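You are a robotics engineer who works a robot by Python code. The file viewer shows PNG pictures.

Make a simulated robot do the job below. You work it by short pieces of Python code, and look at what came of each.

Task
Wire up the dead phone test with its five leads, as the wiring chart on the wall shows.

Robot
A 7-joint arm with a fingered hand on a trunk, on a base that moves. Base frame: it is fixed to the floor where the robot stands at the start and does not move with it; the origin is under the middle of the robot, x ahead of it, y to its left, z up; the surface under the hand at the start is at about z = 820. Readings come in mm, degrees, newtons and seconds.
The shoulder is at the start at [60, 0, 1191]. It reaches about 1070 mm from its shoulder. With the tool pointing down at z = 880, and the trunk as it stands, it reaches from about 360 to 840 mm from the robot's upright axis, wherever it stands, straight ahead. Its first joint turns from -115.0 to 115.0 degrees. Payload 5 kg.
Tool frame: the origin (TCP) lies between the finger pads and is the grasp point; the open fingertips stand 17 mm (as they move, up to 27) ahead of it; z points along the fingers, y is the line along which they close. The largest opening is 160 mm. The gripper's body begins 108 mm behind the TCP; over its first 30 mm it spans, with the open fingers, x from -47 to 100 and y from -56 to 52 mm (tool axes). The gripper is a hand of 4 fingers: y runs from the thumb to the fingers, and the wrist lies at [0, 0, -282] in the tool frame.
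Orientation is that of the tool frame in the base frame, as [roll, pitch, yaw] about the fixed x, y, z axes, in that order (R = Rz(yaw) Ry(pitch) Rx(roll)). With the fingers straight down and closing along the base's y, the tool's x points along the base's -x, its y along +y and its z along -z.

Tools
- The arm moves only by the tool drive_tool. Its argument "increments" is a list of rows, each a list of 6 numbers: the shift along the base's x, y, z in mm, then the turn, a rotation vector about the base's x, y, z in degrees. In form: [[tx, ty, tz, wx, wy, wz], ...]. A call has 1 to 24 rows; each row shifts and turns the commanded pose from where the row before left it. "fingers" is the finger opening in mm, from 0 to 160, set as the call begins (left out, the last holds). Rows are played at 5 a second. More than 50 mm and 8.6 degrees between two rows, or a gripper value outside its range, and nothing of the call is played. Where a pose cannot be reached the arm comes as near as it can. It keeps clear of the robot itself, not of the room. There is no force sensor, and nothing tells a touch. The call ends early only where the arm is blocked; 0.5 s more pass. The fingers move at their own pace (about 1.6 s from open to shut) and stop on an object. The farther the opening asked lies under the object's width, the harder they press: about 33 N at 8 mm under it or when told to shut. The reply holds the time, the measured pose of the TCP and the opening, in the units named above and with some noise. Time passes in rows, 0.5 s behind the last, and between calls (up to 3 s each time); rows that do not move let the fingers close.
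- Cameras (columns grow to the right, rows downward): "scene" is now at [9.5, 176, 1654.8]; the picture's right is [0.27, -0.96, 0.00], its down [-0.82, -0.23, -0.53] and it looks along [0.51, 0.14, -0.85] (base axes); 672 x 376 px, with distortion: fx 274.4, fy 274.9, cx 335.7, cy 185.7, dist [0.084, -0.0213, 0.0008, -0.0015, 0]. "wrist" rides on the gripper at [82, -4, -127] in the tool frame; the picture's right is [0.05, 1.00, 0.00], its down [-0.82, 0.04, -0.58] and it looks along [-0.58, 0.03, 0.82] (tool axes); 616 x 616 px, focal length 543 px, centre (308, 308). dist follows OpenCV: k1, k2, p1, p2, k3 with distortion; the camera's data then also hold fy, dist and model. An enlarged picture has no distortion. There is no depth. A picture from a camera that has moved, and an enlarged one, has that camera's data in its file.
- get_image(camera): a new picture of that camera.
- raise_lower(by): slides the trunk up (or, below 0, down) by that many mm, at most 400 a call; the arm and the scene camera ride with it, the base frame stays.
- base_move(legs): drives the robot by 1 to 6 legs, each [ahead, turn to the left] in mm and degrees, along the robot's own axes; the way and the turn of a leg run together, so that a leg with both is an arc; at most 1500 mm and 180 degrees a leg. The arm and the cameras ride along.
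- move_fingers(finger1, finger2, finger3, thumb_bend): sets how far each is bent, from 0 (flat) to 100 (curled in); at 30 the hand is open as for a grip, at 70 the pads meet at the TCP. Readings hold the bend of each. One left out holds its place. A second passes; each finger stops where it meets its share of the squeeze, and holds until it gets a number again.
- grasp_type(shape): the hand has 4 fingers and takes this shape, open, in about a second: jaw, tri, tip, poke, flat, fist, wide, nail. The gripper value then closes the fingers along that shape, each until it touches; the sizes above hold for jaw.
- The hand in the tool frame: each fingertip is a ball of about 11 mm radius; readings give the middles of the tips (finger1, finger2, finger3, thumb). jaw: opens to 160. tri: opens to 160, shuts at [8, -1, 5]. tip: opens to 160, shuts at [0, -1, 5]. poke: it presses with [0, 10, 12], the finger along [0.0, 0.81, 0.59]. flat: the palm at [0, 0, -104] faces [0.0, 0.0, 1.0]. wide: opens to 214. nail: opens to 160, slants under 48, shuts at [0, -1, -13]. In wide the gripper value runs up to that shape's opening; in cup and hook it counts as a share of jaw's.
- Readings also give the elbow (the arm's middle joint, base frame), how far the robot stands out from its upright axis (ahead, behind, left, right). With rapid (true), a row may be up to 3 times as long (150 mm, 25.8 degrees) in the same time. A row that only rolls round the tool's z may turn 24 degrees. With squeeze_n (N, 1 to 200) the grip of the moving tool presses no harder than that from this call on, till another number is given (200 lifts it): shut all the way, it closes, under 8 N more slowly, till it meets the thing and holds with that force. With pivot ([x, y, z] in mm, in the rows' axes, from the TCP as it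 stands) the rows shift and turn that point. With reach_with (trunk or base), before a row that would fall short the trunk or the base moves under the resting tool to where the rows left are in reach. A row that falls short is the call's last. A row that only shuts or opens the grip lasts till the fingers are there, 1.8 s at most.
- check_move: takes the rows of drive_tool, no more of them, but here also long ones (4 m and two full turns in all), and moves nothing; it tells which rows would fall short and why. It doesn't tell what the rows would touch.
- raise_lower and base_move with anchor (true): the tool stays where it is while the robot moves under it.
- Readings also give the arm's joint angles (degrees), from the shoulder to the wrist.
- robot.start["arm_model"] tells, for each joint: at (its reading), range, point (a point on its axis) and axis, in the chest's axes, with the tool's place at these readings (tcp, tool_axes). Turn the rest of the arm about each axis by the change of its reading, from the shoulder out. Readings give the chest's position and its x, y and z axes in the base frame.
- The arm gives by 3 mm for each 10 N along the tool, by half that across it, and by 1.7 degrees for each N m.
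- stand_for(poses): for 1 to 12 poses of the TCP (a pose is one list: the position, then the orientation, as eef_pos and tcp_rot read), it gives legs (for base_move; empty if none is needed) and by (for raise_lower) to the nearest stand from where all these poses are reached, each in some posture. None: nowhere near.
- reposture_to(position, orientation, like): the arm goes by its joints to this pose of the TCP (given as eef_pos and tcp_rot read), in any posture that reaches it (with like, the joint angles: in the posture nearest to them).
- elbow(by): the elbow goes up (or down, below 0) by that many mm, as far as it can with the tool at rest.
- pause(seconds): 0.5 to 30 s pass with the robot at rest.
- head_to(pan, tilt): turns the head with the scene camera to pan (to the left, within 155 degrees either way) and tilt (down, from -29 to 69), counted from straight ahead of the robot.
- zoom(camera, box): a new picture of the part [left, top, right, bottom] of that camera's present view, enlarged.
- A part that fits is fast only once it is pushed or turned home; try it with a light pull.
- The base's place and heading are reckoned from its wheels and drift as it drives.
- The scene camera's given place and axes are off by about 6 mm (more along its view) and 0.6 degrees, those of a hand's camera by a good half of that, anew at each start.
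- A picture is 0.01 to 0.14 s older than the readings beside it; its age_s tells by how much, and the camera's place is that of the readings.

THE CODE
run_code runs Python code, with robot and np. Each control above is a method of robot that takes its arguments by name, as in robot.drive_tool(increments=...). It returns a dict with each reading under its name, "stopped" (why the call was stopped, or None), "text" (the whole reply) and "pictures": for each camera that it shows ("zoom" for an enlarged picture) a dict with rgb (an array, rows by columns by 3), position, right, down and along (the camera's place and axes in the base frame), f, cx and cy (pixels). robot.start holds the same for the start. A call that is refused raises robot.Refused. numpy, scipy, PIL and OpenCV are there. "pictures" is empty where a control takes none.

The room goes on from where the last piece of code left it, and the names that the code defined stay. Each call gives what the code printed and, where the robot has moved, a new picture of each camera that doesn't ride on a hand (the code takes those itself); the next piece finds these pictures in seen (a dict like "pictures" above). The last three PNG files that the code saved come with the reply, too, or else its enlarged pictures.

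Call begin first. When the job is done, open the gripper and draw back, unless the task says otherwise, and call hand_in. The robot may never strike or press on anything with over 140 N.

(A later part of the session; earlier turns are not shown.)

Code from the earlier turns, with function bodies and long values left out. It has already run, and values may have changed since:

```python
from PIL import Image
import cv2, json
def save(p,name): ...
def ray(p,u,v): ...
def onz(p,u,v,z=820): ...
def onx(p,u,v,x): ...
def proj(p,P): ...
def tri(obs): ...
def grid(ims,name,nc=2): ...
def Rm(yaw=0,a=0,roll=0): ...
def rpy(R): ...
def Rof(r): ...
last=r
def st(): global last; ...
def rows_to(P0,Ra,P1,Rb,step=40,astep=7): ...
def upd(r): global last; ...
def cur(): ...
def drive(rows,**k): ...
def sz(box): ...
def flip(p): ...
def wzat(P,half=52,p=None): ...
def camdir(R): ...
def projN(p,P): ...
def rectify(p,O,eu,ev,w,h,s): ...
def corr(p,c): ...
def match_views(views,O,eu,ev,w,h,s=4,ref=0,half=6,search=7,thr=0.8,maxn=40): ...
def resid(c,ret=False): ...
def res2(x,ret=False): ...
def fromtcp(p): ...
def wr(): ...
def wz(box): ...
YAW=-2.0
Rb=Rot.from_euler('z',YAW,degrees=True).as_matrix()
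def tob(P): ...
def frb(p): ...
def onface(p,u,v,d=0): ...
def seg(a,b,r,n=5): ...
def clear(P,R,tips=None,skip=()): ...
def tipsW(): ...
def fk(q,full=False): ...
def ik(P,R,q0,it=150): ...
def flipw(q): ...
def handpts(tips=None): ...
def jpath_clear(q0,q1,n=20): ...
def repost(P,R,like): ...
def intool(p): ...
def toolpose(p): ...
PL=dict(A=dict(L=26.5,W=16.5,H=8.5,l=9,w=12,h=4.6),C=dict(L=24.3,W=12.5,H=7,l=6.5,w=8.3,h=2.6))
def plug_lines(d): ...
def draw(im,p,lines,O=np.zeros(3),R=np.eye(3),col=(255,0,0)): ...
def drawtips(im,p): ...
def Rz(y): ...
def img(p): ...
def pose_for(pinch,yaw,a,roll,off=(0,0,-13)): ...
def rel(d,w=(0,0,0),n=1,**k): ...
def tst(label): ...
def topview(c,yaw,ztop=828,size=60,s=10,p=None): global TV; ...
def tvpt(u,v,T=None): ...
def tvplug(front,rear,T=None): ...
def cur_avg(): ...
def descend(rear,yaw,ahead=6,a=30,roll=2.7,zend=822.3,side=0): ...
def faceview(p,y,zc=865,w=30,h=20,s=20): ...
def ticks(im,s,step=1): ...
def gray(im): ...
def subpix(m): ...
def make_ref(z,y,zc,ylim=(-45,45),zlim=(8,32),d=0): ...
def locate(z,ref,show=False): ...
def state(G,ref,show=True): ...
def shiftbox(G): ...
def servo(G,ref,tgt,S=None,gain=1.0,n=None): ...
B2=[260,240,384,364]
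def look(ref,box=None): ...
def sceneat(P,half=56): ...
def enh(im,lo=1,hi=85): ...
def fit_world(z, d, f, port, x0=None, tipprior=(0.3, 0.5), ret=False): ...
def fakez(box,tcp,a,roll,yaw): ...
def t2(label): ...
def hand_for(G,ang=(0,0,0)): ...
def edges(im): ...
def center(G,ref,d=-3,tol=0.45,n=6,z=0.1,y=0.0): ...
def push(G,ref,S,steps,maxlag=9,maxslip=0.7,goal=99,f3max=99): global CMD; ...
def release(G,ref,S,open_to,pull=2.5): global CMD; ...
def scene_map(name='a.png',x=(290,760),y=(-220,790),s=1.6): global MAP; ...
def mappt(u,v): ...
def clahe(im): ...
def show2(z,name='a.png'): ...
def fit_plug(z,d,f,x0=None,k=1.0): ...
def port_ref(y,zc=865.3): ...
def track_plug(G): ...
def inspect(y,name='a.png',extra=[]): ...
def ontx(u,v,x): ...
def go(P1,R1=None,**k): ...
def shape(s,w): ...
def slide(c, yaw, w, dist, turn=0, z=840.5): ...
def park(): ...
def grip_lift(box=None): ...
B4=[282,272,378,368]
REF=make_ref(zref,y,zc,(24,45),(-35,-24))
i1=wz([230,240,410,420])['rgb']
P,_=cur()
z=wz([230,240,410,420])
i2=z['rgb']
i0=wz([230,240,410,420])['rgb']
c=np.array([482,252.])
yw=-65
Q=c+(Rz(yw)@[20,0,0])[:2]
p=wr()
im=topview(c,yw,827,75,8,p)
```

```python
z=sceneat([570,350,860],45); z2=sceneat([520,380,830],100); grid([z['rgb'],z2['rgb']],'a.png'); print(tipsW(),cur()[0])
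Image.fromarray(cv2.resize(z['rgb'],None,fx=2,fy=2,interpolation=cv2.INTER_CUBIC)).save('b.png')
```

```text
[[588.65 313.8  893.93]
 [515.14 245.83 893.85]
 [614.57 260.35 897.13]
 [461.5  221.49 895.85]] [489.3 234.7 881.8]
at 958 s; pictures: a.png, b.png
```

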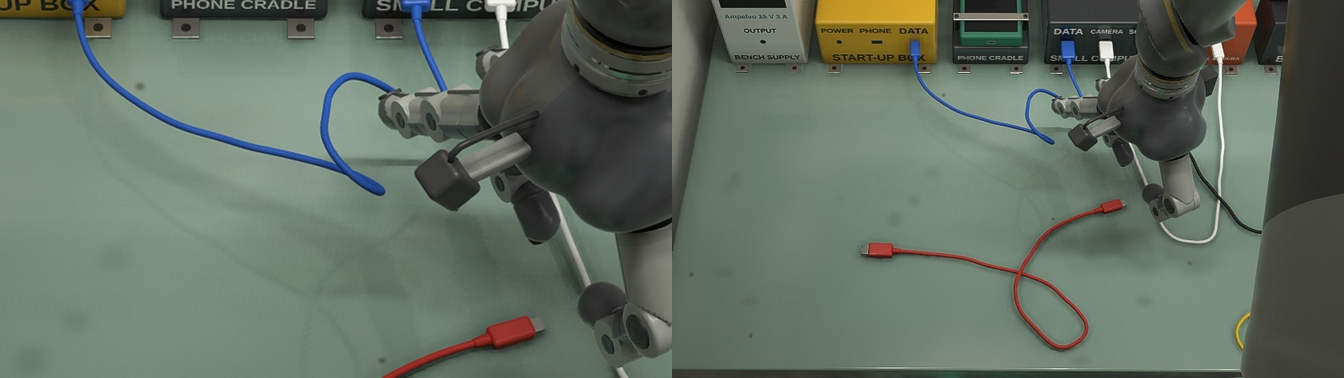

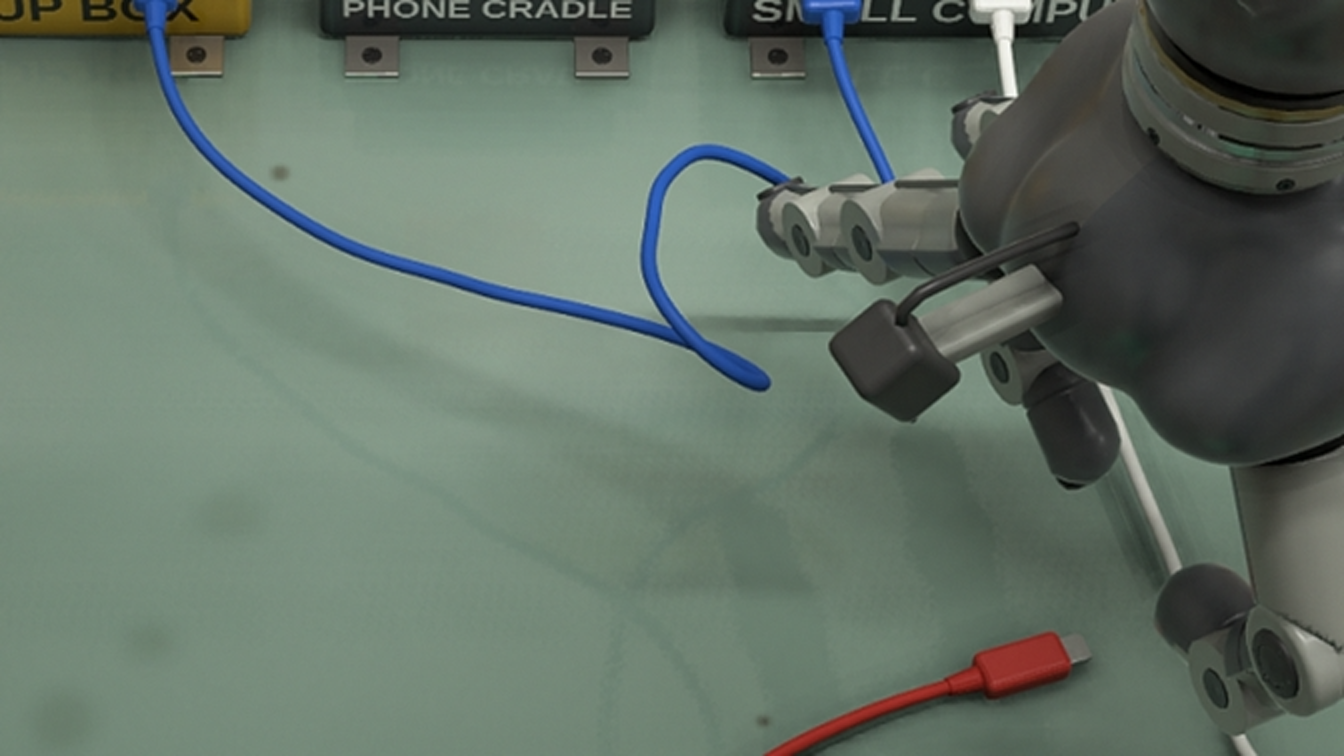

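```python
ims=[]
go([490,270,885],Rm(-40,0,0),step=10,astep=4); ims.append(sceneat([570,370,860],35)['rgb']); print(tipsW()[0])
go([500,300,915],Rm(-35,0,-22),step=10,astep=4); ims.append(sceneat([570,370,860],35)['rgb']); print(tipsW()[0])
grid([cv2.resize(i,None,fx=1.5,fy=1.5,interpolation=cv2.INTER_CUBIC) for i in ims],'a.png',1)
```

```text
[546.23 383.11 897.12]
[545.26 415.37 880.66]
at 961 s; pictures: scene, a.png
```

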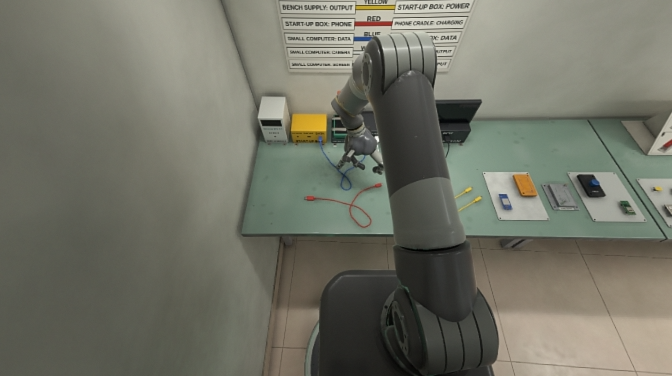

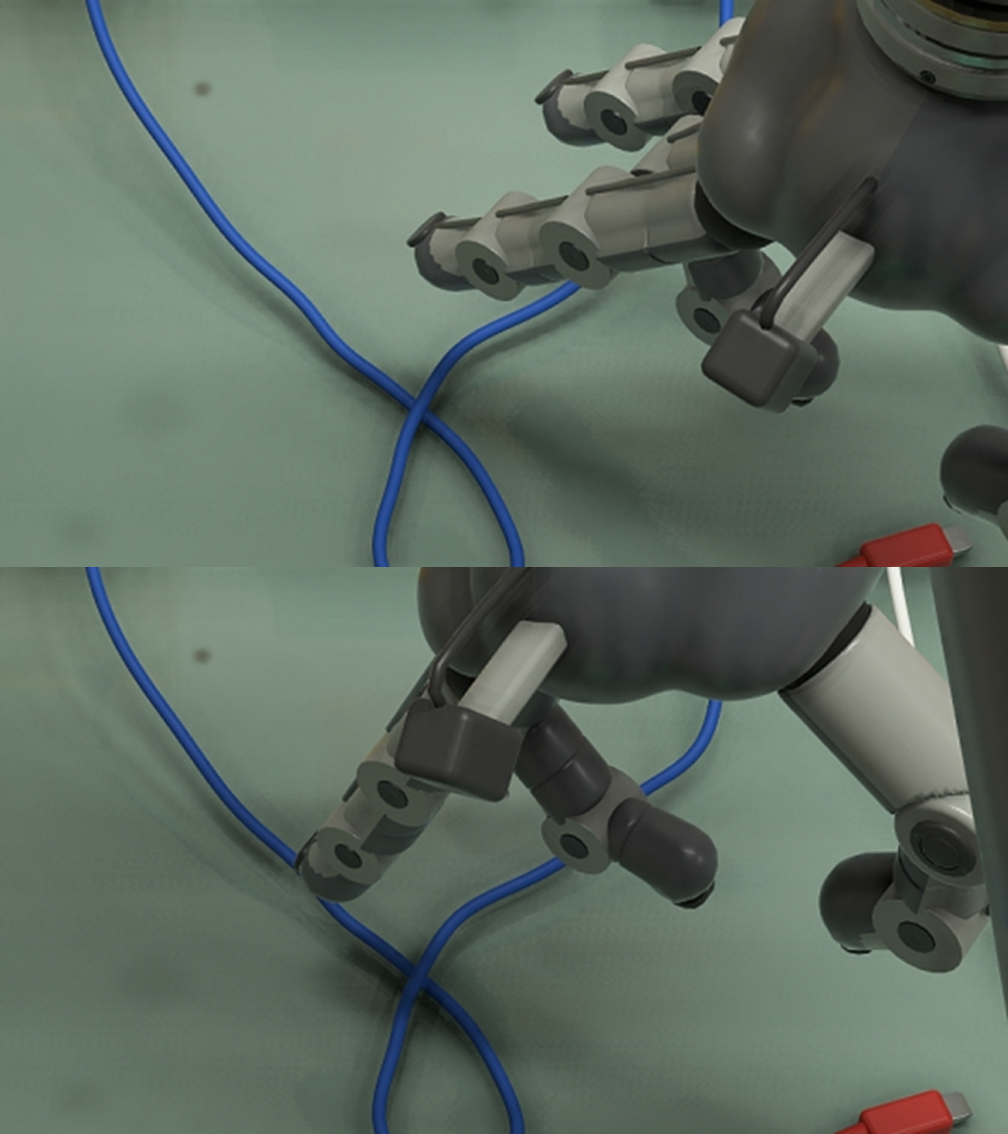

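```python
def grip_lift(box=None,lift=True):
    box=box or B2
    ims=[wz([230,240,410,420])['rgb']]
    drive([[0]*6],fingers=0,squeeze_n=6); upd(robot.pause(seconds=1)); w0=last['width']; print('6N',w0,cur()[0]); ims.append(wz(box)['rgb'])
    drive([[0]*6]*3,squeeze_n=200); upd(robot.pause(seconds=1.5)); print('full',last['width'],cur()[0])
    for i in range(3):
        if w0-last['width']>=1.2: break
        rel([0,0,1.2]); drive([[0]*6]*3,fingers=w0+9); drive([[0]*6],fingers=0,squeeze_n=200); upd(robot.pause(seconds=1.5)); print('again',last['width'],cur()[0])
    upd(robot.move_fingers(finger1=0,finger3=0)); upd(robot.pause(seconds=0.5)); ims.append(wz(box)['rgb'])
    rel([0,0,12],n=3); rel([0,0,24],n=3); upd(robot.move_fingers(finger3=0)); print(last['fingertips'],cur()[0]); z=wz(box); ims.append(z['rgb'])
    grid(ims,'a.png',2); return z
rear,yaw=tvplug((234,193),(213,383))
Q=rear+Rz(yaw)@[37,0,0]
go([Q[0],Q[1],930],Rm(yaw,0),fingers=23); go([Q[0],Q[1],882],Rm(yaw,0))
p=wr(); im=topview((rear+Rz(yaw)@[12,0,0])[:2],yaw,827,50,12,p); grid([im,p['rgb']],'a.png',2)
```

```text
rear [487.47 266.   827.  ] yaw -71.3 len 23.9
at 964 s; pictures: scene, a.png
```

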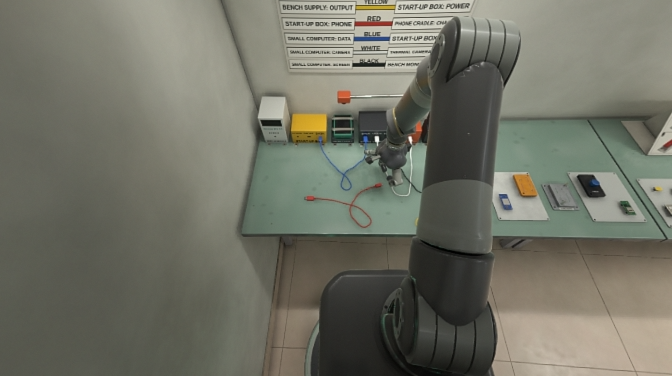

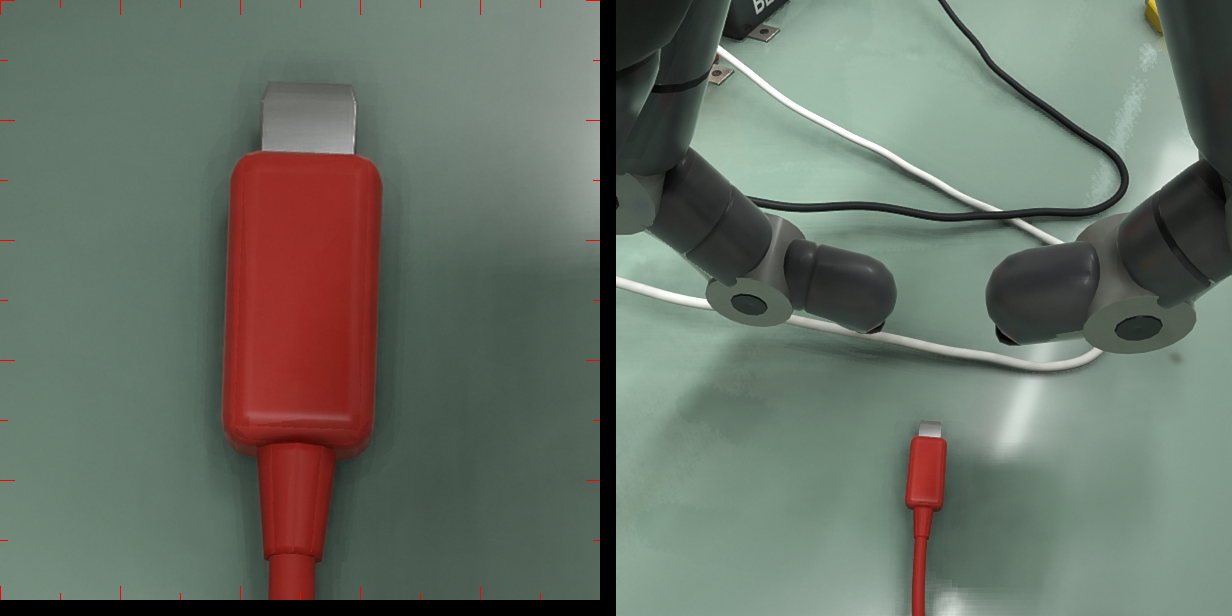

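```python
rear,yaw=tvplug((307,152),(299,435))
descend(rear,yaw,ahead=5.5,a=34,roll=4.2,zend=822.4)
p=wr(); grid([p['rgb'],wz([230,240,410,420])['rgb'],sceneat([560,330,840],45)['rgb']],'b.png',3)
```

```text
rear [487.79 265.32 827.  ] yaw -72.9 len 23.6
cam [490.6  257.52 836.58] tcp [489.7 260.4 836.1]
down [488.4 261.5 824.9] rot err [ 1.02 -0.16 -0.05] [832.52 836.75 863.21 834.02] [-43.9, 70.5, -31.3, 105.8, -28.8, 13.4, 36.6]
at 969 s; pictures: scene
```

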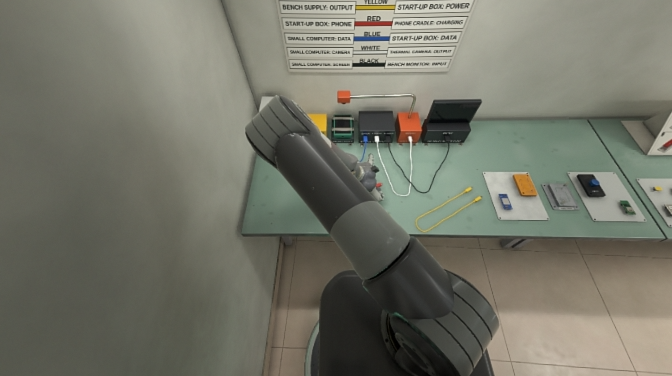

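```python
p=wr(); grid([p['rgb'],wz([230,240,410,420])['rgb']],'a.png',2); z=sceneat([600,330,830],45); Image.fromarray(z['rgb']).save('b.png')
```

```text
at 969 s; pictures: a.png, b.png
```

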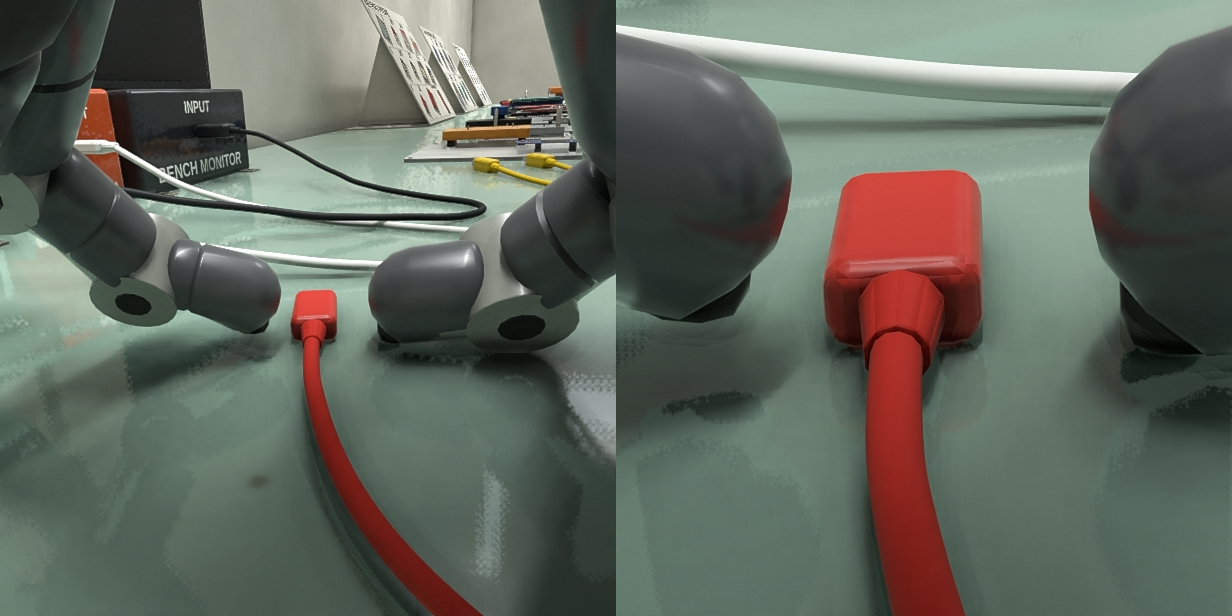

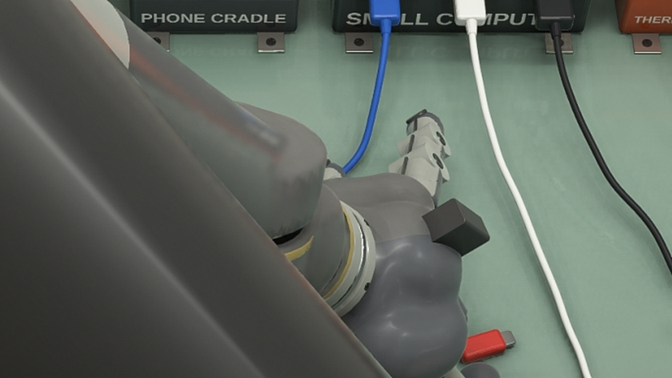

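```python
drive([[0]*6],fingers=0,squeeze_n=8); upd(robot.pause(seconds=1)); print(last['width']); i0=wz([230,240,410,420])['rgb']
upd(robot.move_fingers(finger1=0,finger3=0))
rel([0,0,10],n=3); rel([-40,-8,0],n=5); i1=wz([230,240,410,420])['rgb']; s=sceneat([600,330,830],45)['rgb']
P,_=cur(); print(P); go([P[0],P[1],827],Rm(yaw,33,3.6),skip=('table',),step=3); print(cur()[0])
drive([[0]*6]*3,fingers=18,squeeze_n=200); i2=wz([230,240,410,420])['rgb']; print(cur()[0],tipsW()[:,2])
grid([i0,i1,i2,cv2.resize(s[:,148:524],(616,616))],'a.png',2)
```

```text
4.4
[448.8 254.5 830.5]
[449.3 255.6 828.1]
[449.8 254.9 827.2] [831.21 837.93 863.22 837.92]
at 977 s; pictures: scene, a.png
```

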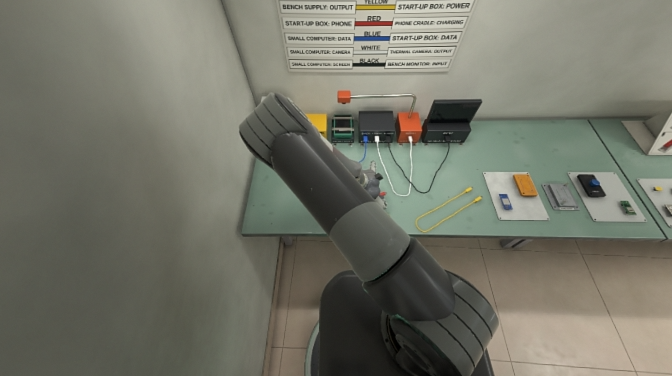

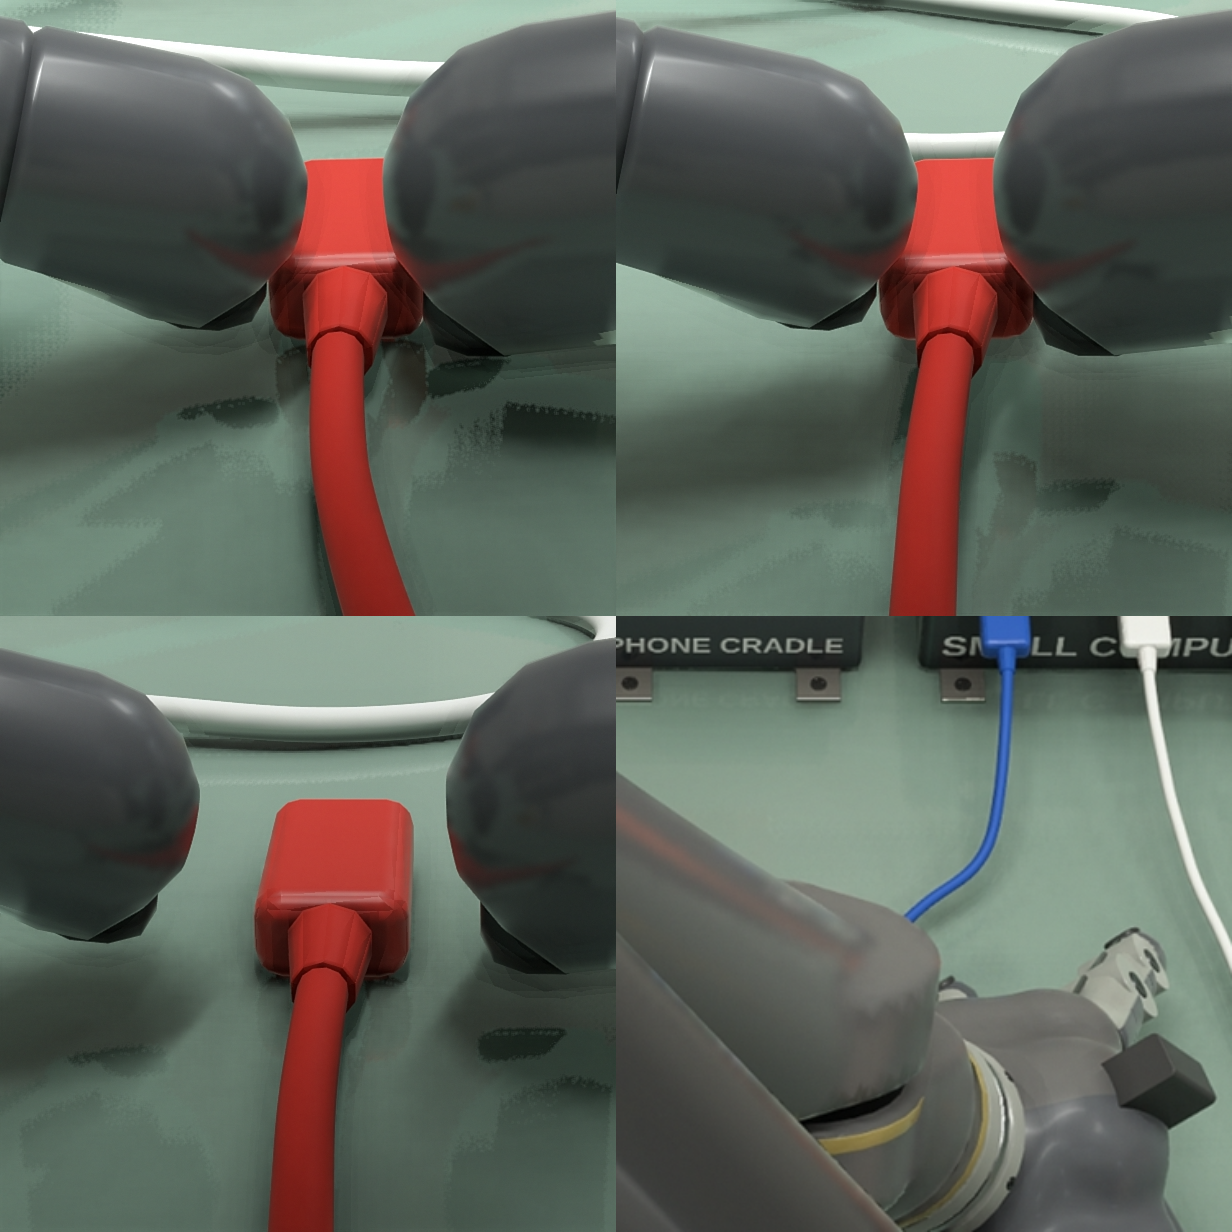

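```python
rel([0,0,-3.2],n=2); print(cur()[0],tipsW()[:,2])
zp=grip_lift(B4); show2(zp,'b.png')
```

```text
[447.7 253.5 824.3] [829.41 835.09 861.17 834.97]
6N 4.5 [449.5 255.3 824.8]
full 1.9 [449.4 255.3 825.1]
[[29.8, 126.4, -17.1], [0.3, 12.0, -10.7], [-29.4, 125.4, -16.1], [-0.3, -17.0, -12.9]] [449.6 255.1 860.7]
at 987 s; pictures: scene, a.png, b.png
```

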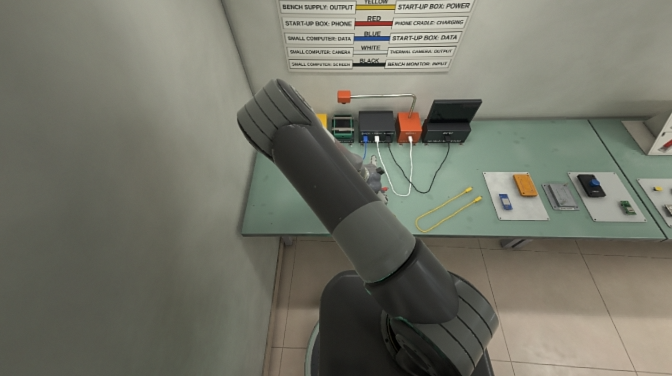

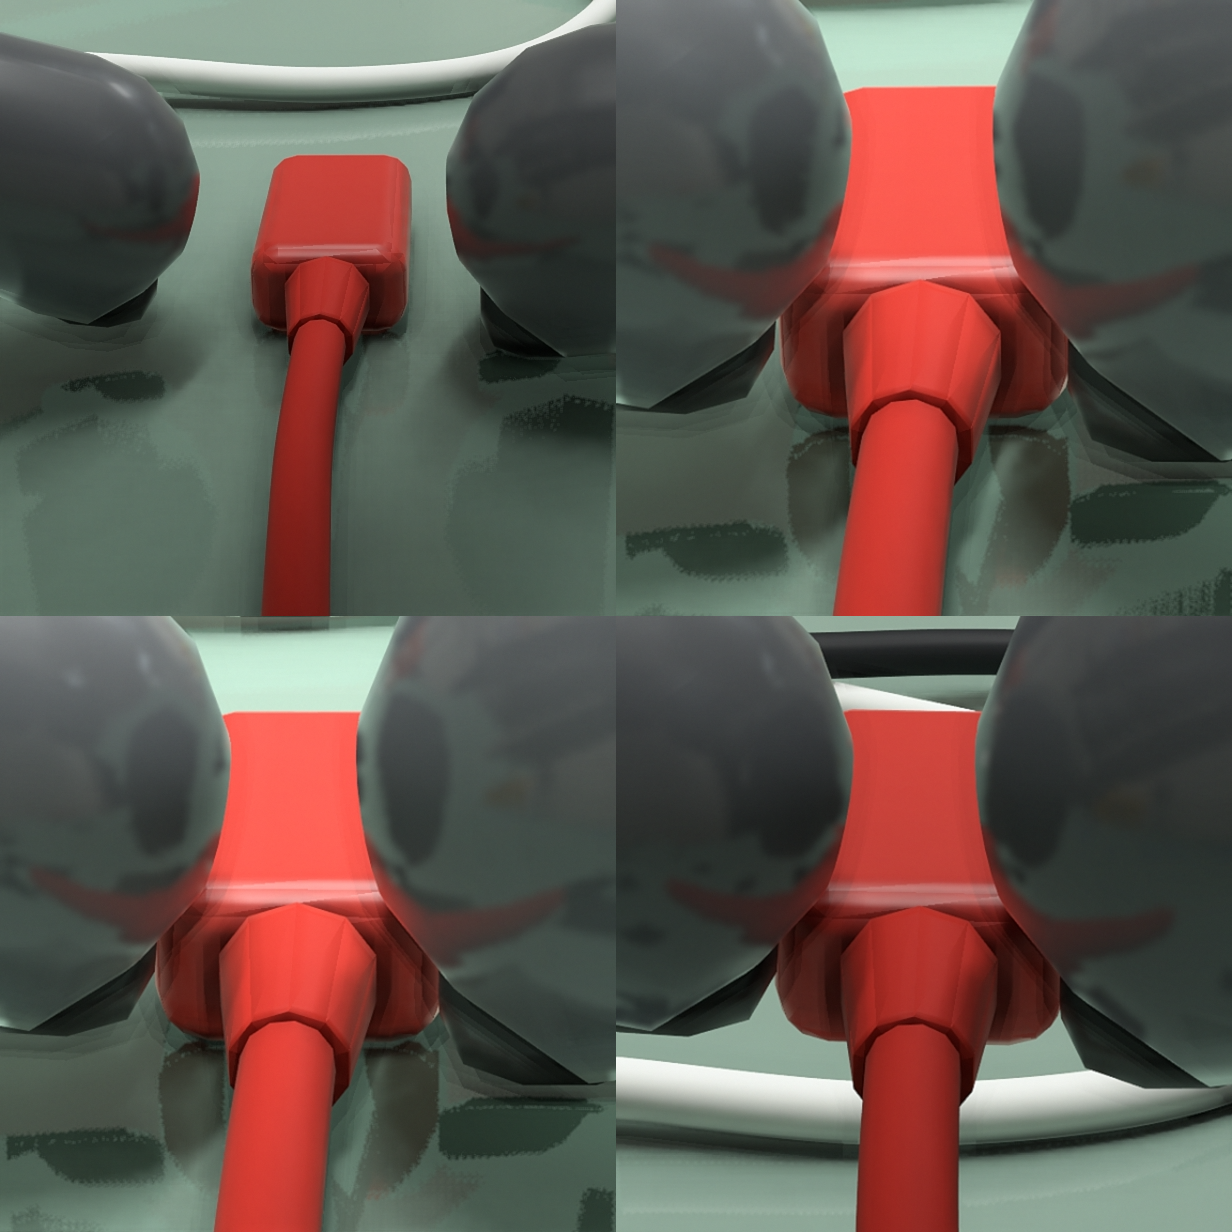

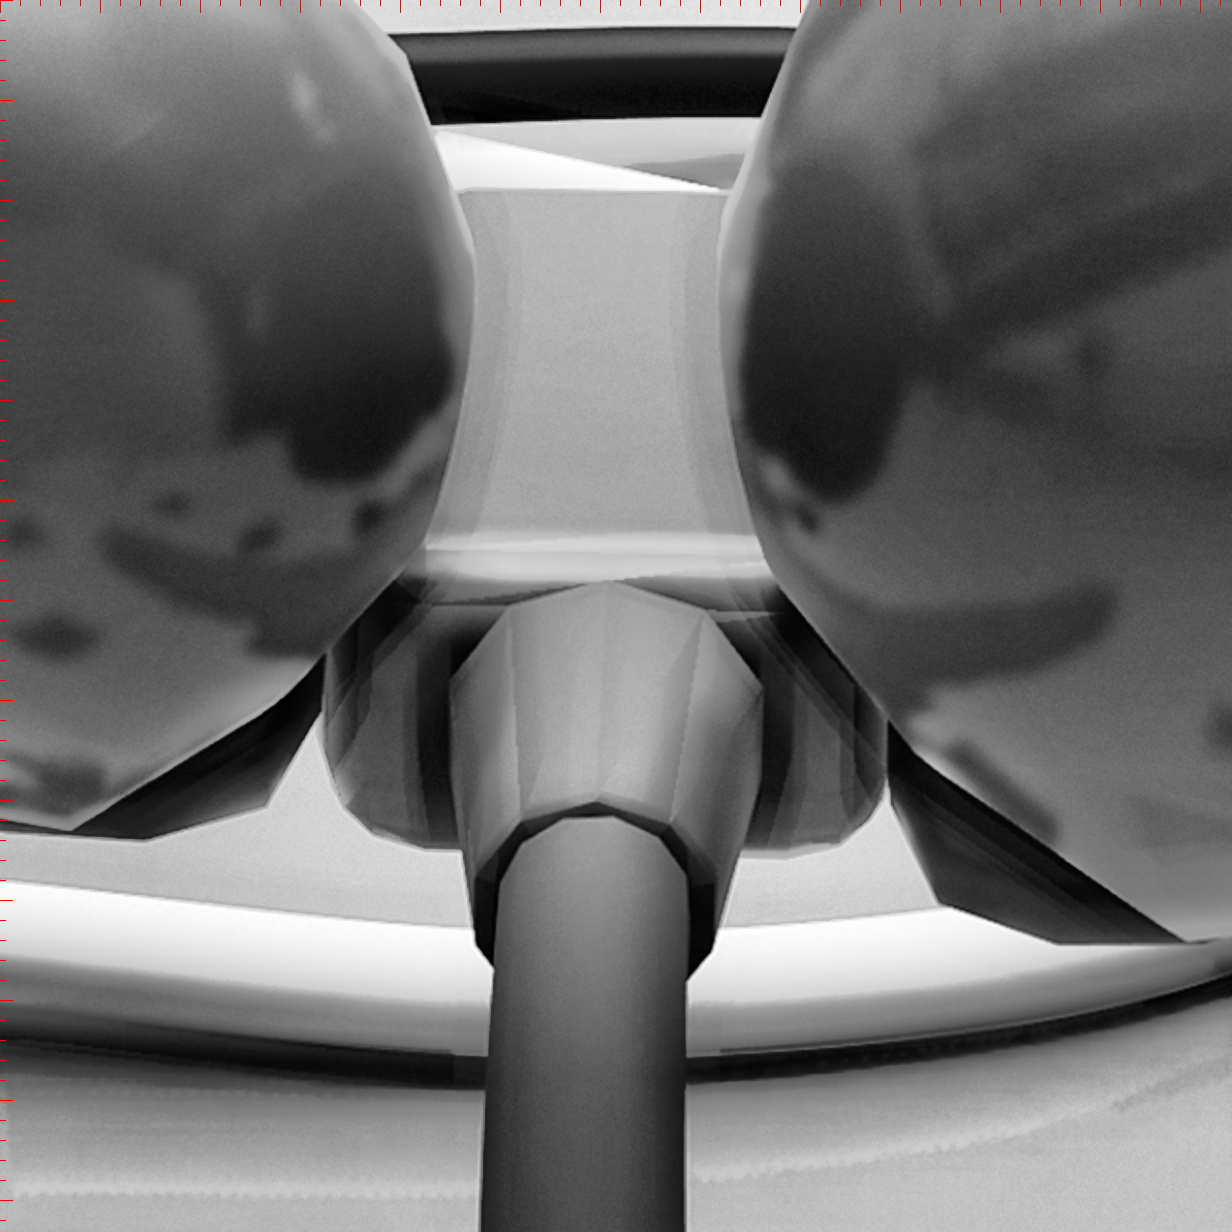

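```python
f=dict(front=[(480,188),(710,191)],left=[(322,720),(322,735)],right=[(888,770)],bottom=[(440,852),(780,860)],root=(606,700),end=(596,920))
for W in (12.82,12.7,12.6):
    d=dict(PL['Cb']); d['W']=W; G=fit_plug(zp,d,f,k=2)
go([450,265,950],Rm(-65,25,2),step=25,astep=5)
go([490,290,1050],Rm(-25,25,2),step=25,astep=5); print(last['joint angles'])
z1=sceneat([480,420,830],100); grid([z1['rgb'],wr()['rgb']],'a.png')
```

```text
tip (fwd,left,up) [31.94 -3.38 -3.95] rear [ 0.55 -2.95 -3.61] roll,pitch(down+),yaw [-1.88  0.62 -0.78] res [-0.01  0.01  0.    0.   -0.   -0.    0.   -0.01  0.  ]
tip (fwd,left,up) [30.64 -3.37 -3.47] rear [-0.76 -2.93 -2.89] roll,pitch(down+),yaw [-1.89  1.06 -0.79] res [-0.01  0.01  0.    0.   -0.   -0.    0.   -0.01  0.  ]
tip (fwd,left,up) [29.54 -3.36 -3.07] rear [-1.84 -2.92 -2.29] roll,pitch(down+),yaw [-1.89  1.42 -0.8 ] res [-0.01  0.01  0.    0.   -0.   -0.    0.   -0.01  0.  ]
[-17.9, 24.9, -11.3, 126.9, -50.2, 10.9, -14.0]
at 990 s; pictures: scene, a.png
```

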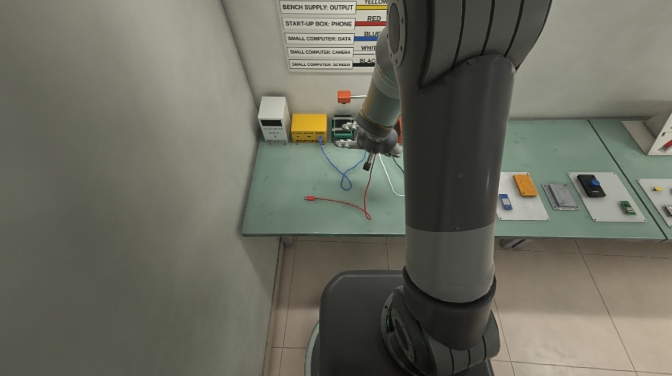

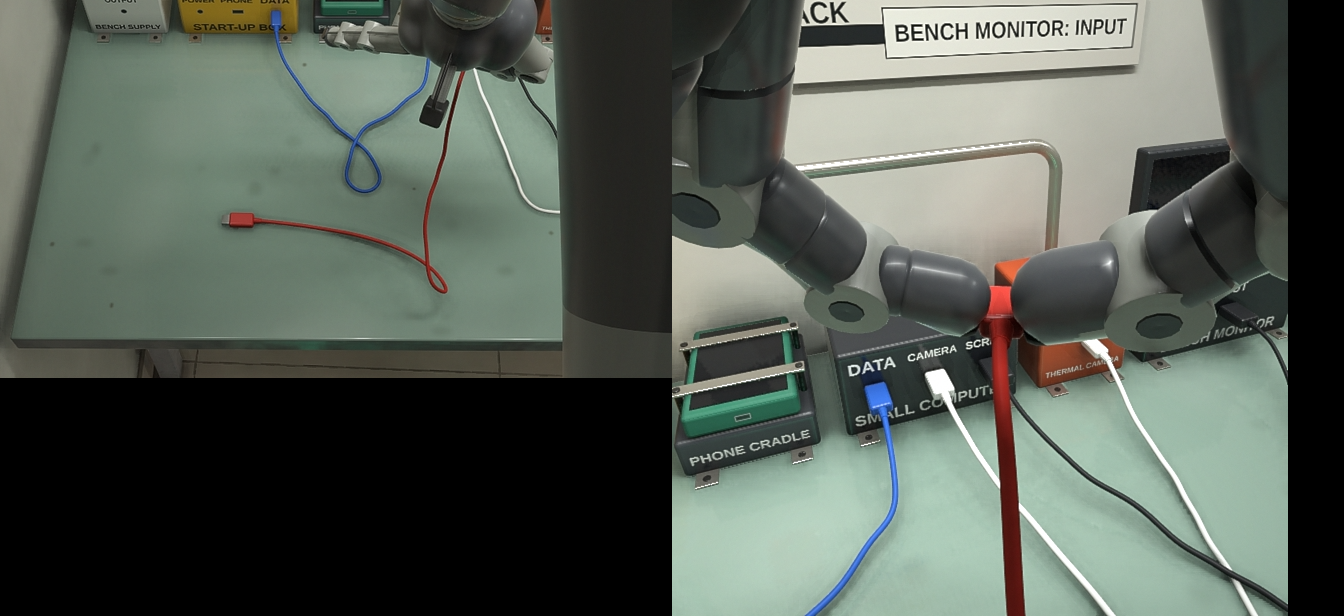

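```python
d=dict(PL['Cb']); d['W']=12.62; G=fit_plug(zp,d,f,k=2); G['box']=B4
R=hand_for(G,(1.0,-1.0,1.0)); y=146.4; zc=863.15
go(frb([-110,y-10,940])-R@G['tip'],R,step=20,astep=5)
go(frb([-45,y,872])-R@G['tip'],R,step=20)
go(frb([-14,y,zc+1])-R@G['tip'],R,step=10,margin=2)
S1=state(G,REF); z=wz(B4); show2(z,'b.png'); grid([S1['im'],wr()['rgb']],'a.png'); print(last['joint angles'],S1['f3'])
```

```text
tip (fwd,left,up) [29.76 -3.36 -3.15] rear [-1.63 -2.92 -2.41] roll,pitch(down+),yaw [-1.89  1.35 -0.8 ] res [-0.01  0.01  0.    0.   -0.   -0.    0.   -0.01  0.  ]
locate 6 [-0.78  1.53 -0.93 -0.03 -0.02  0.  ] 0.005538748973503328
  tip [-13.89   0.47   0.91] ang [ 1.13 -1.14  1.19] f3 front -22.2 slip [ 0.12 -0.18  0.53  0.15  0.19  0.61]
[-28.7, 65.8, -23.6, 91.7, -50.8, -15.9, -4.4] [-32.17 273.26 901.93]
at 995 s; pictures: scene, b.png, a.png
```

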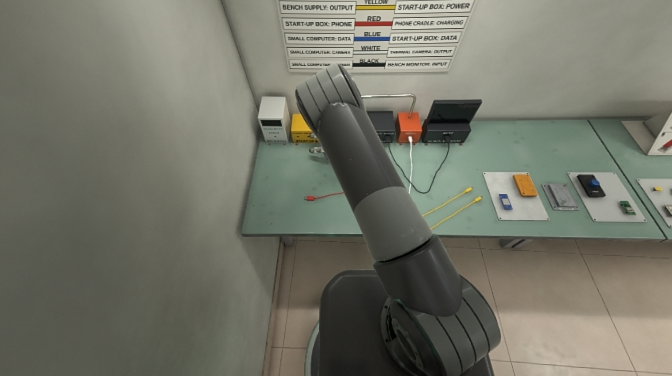

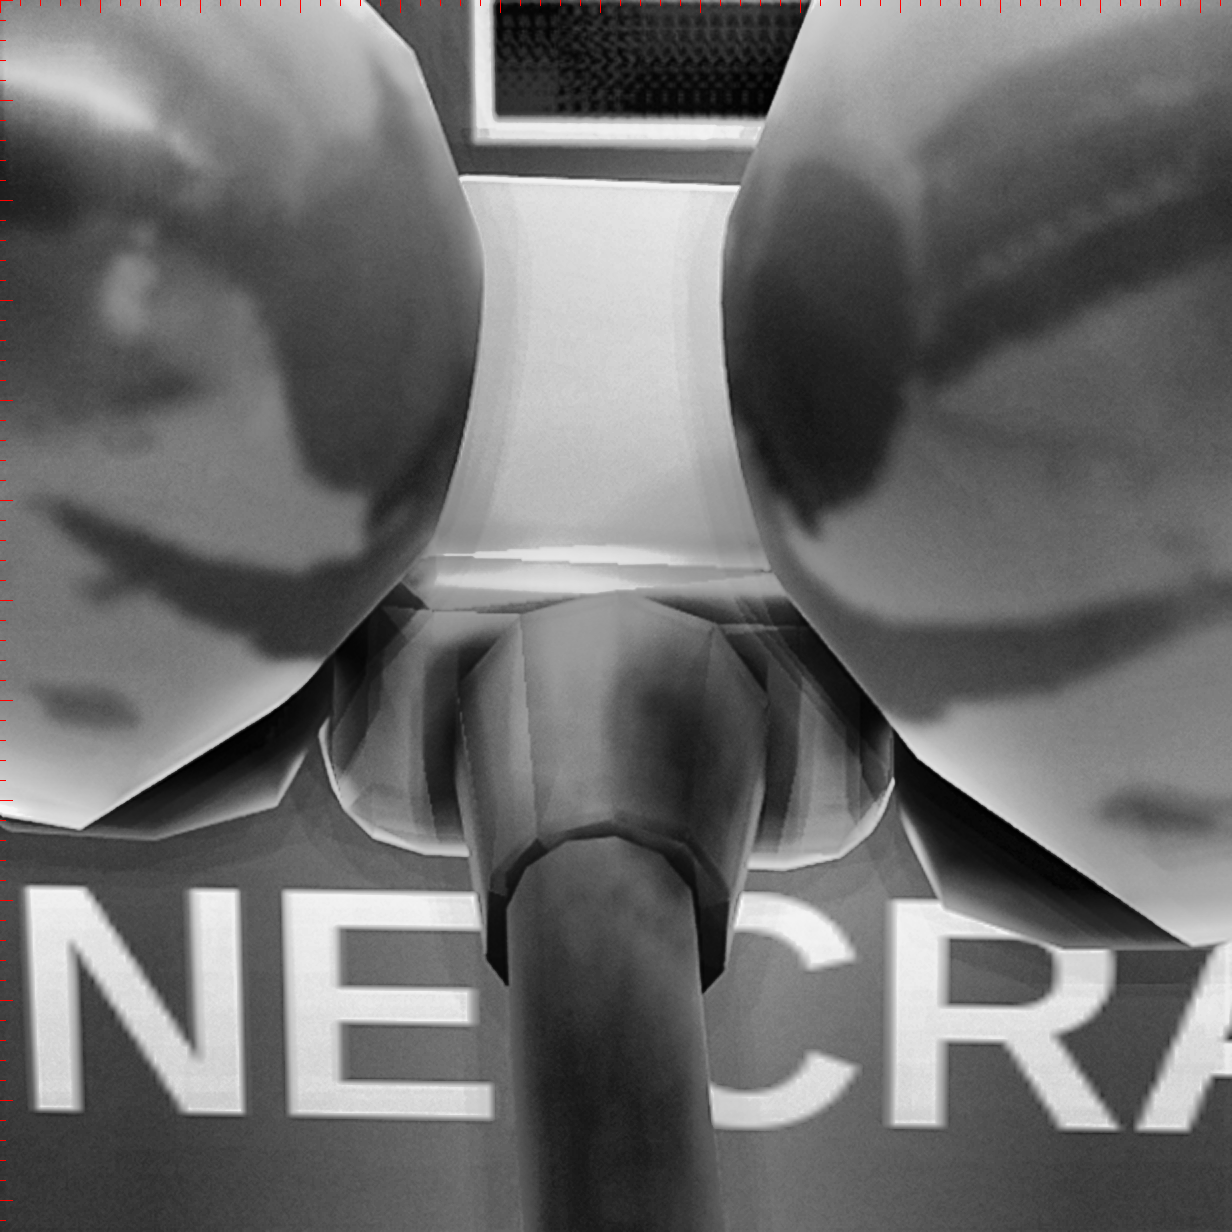

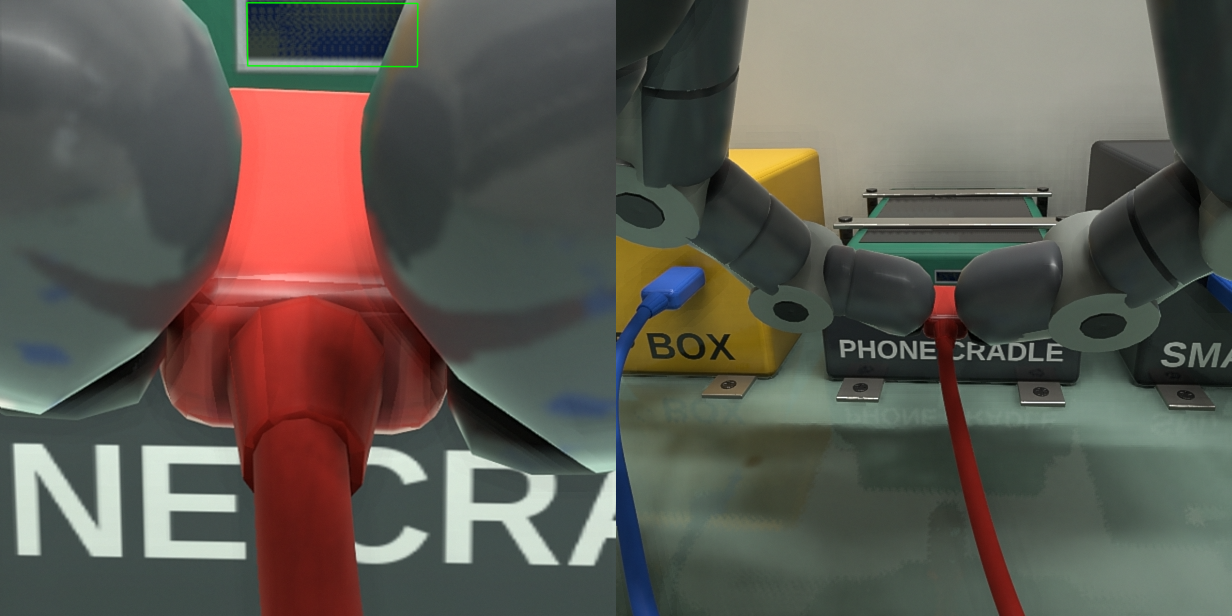

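```python
f=dict(front=[(480,175),(730,185)],left=[(321,735)],right=[(894,775)],bottom=[(440,856),(780,871)],root=(613,710),end=(607,930))
d['W']=12.74; G=fit_plug(z,d,f,k=2); G['box']=B4
P,R0_=cur(); tip=P+R0_@G['tip']; R=hand_for(G,(0.8,-0.8,0.9)); go(tip-R@G['tip'],R,margin=0)
S1=center(G,REF,d=-2.0,tol=0.3,z=0.15); CMD=S1['tip'][0]; print(S1['f3'])
S1,ims=push(G,REF,S1,[2,2,2,2,2,2,2,2],maxlag=6.5,goal=9,f3max=3)
zz=wz([250,220,400,370])
grid([ims[0],ims[min(2,len(ims)-1)],ims[-1],zz['rgb']],'a.png',2); print(S1['f3'])
```

```text
tip (fwd,left,up) [29.19 -3.2  -2.5 ] rear [-2.21 -3.01 -2.33] roll,pitch(down+),yaw [-0.35  0.31 -0.34] res [ 0.   -0.   -0.01  0.01 -0.01  0.01  0.01 -0.  ]
centred 5 [-1.34 -0.85  0.25] [ 0.68 -0.41  0.99] f3 -6.5 slip [ 0.79 -0.26  0.67  0.77  0.54  0.51]
[-16.49 273.26 896.67]
tip [ 0.39 -2.44 -0.43] ang [ 0.66 -0.36  0.97] lag 0.3 f3 -4.7 slip [-0.11 -0.32  0.25 -0.28  0.84  0.17]
[-14.69 271.7  895.97]
at 1000 s; pictures: scene, a.png
```

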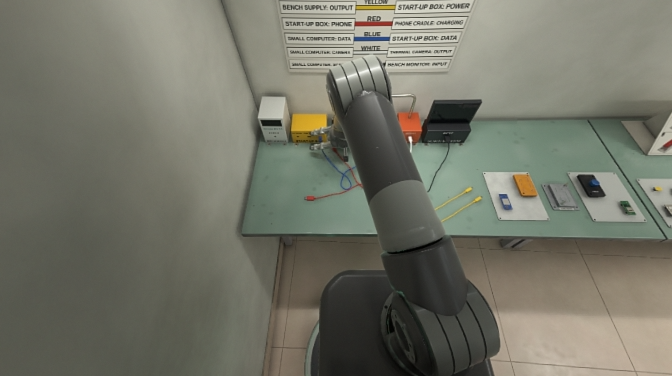

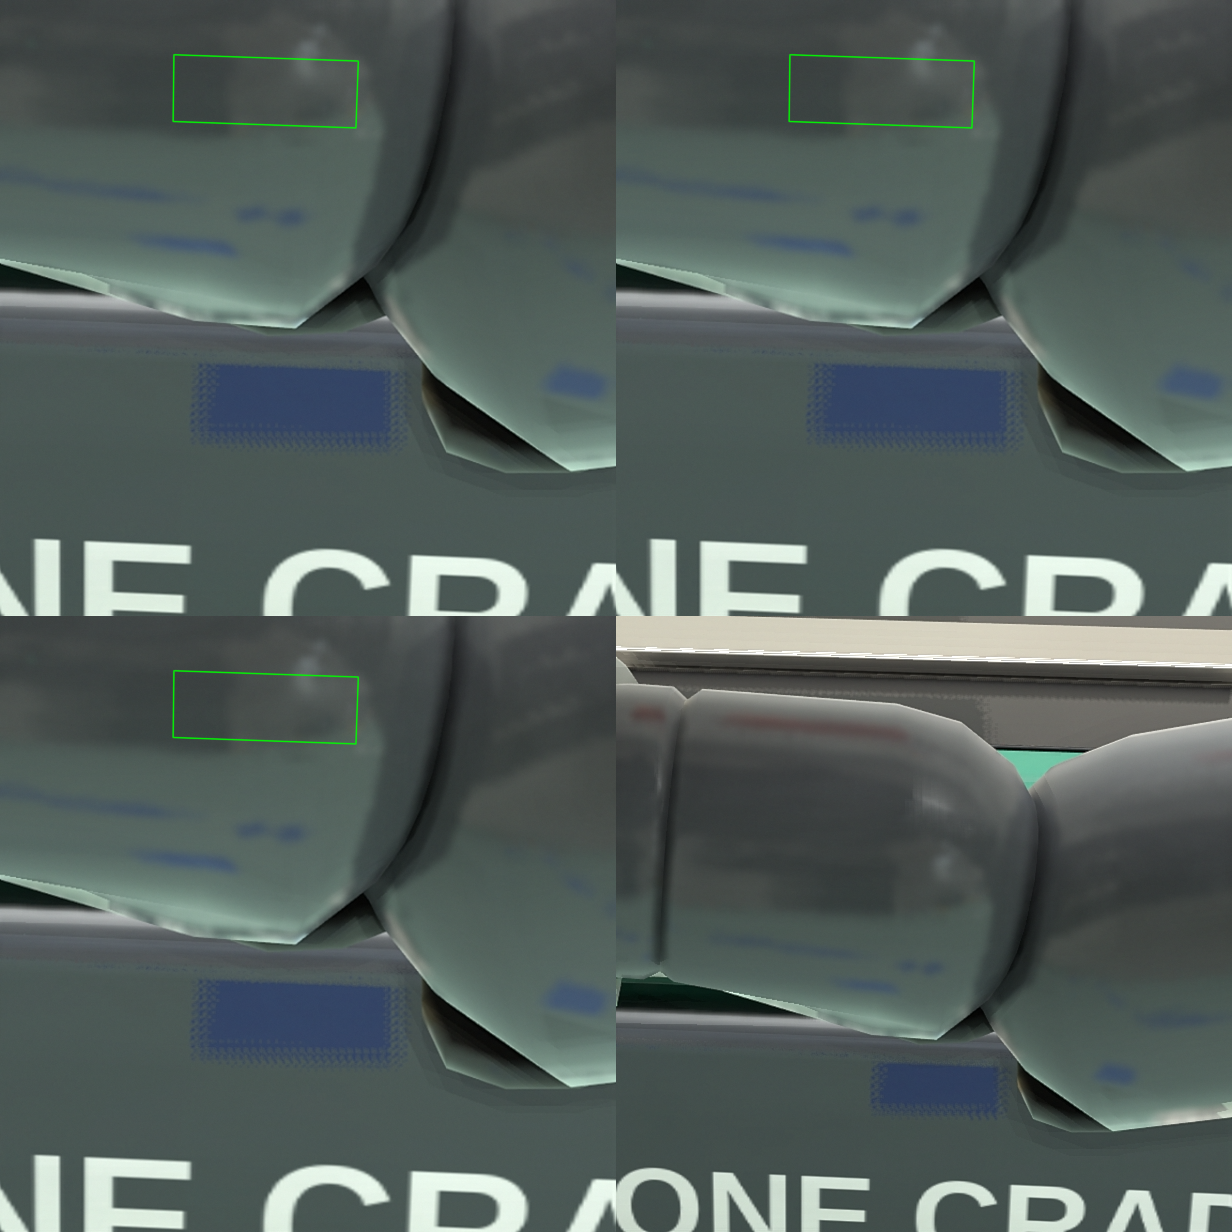

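```python
p0=wr(); rel(Rb@[-40,0,30],n=4); drive([[0]*6]*2,fingers=23); go(frb([-75,140,935]),Rm(YAW,0,0)); p=wr(); grid([p0['rgb'],p['rgb']],'b.png')
park(); scene_map('a.png')
```

```text
[63.4, 47.8, 34.0, 81.7, -47.9, 69.7, -103.9] [113.8, 15.4, 1532.2]
at 1009 s; pictures: scene, b.png, a.png
```

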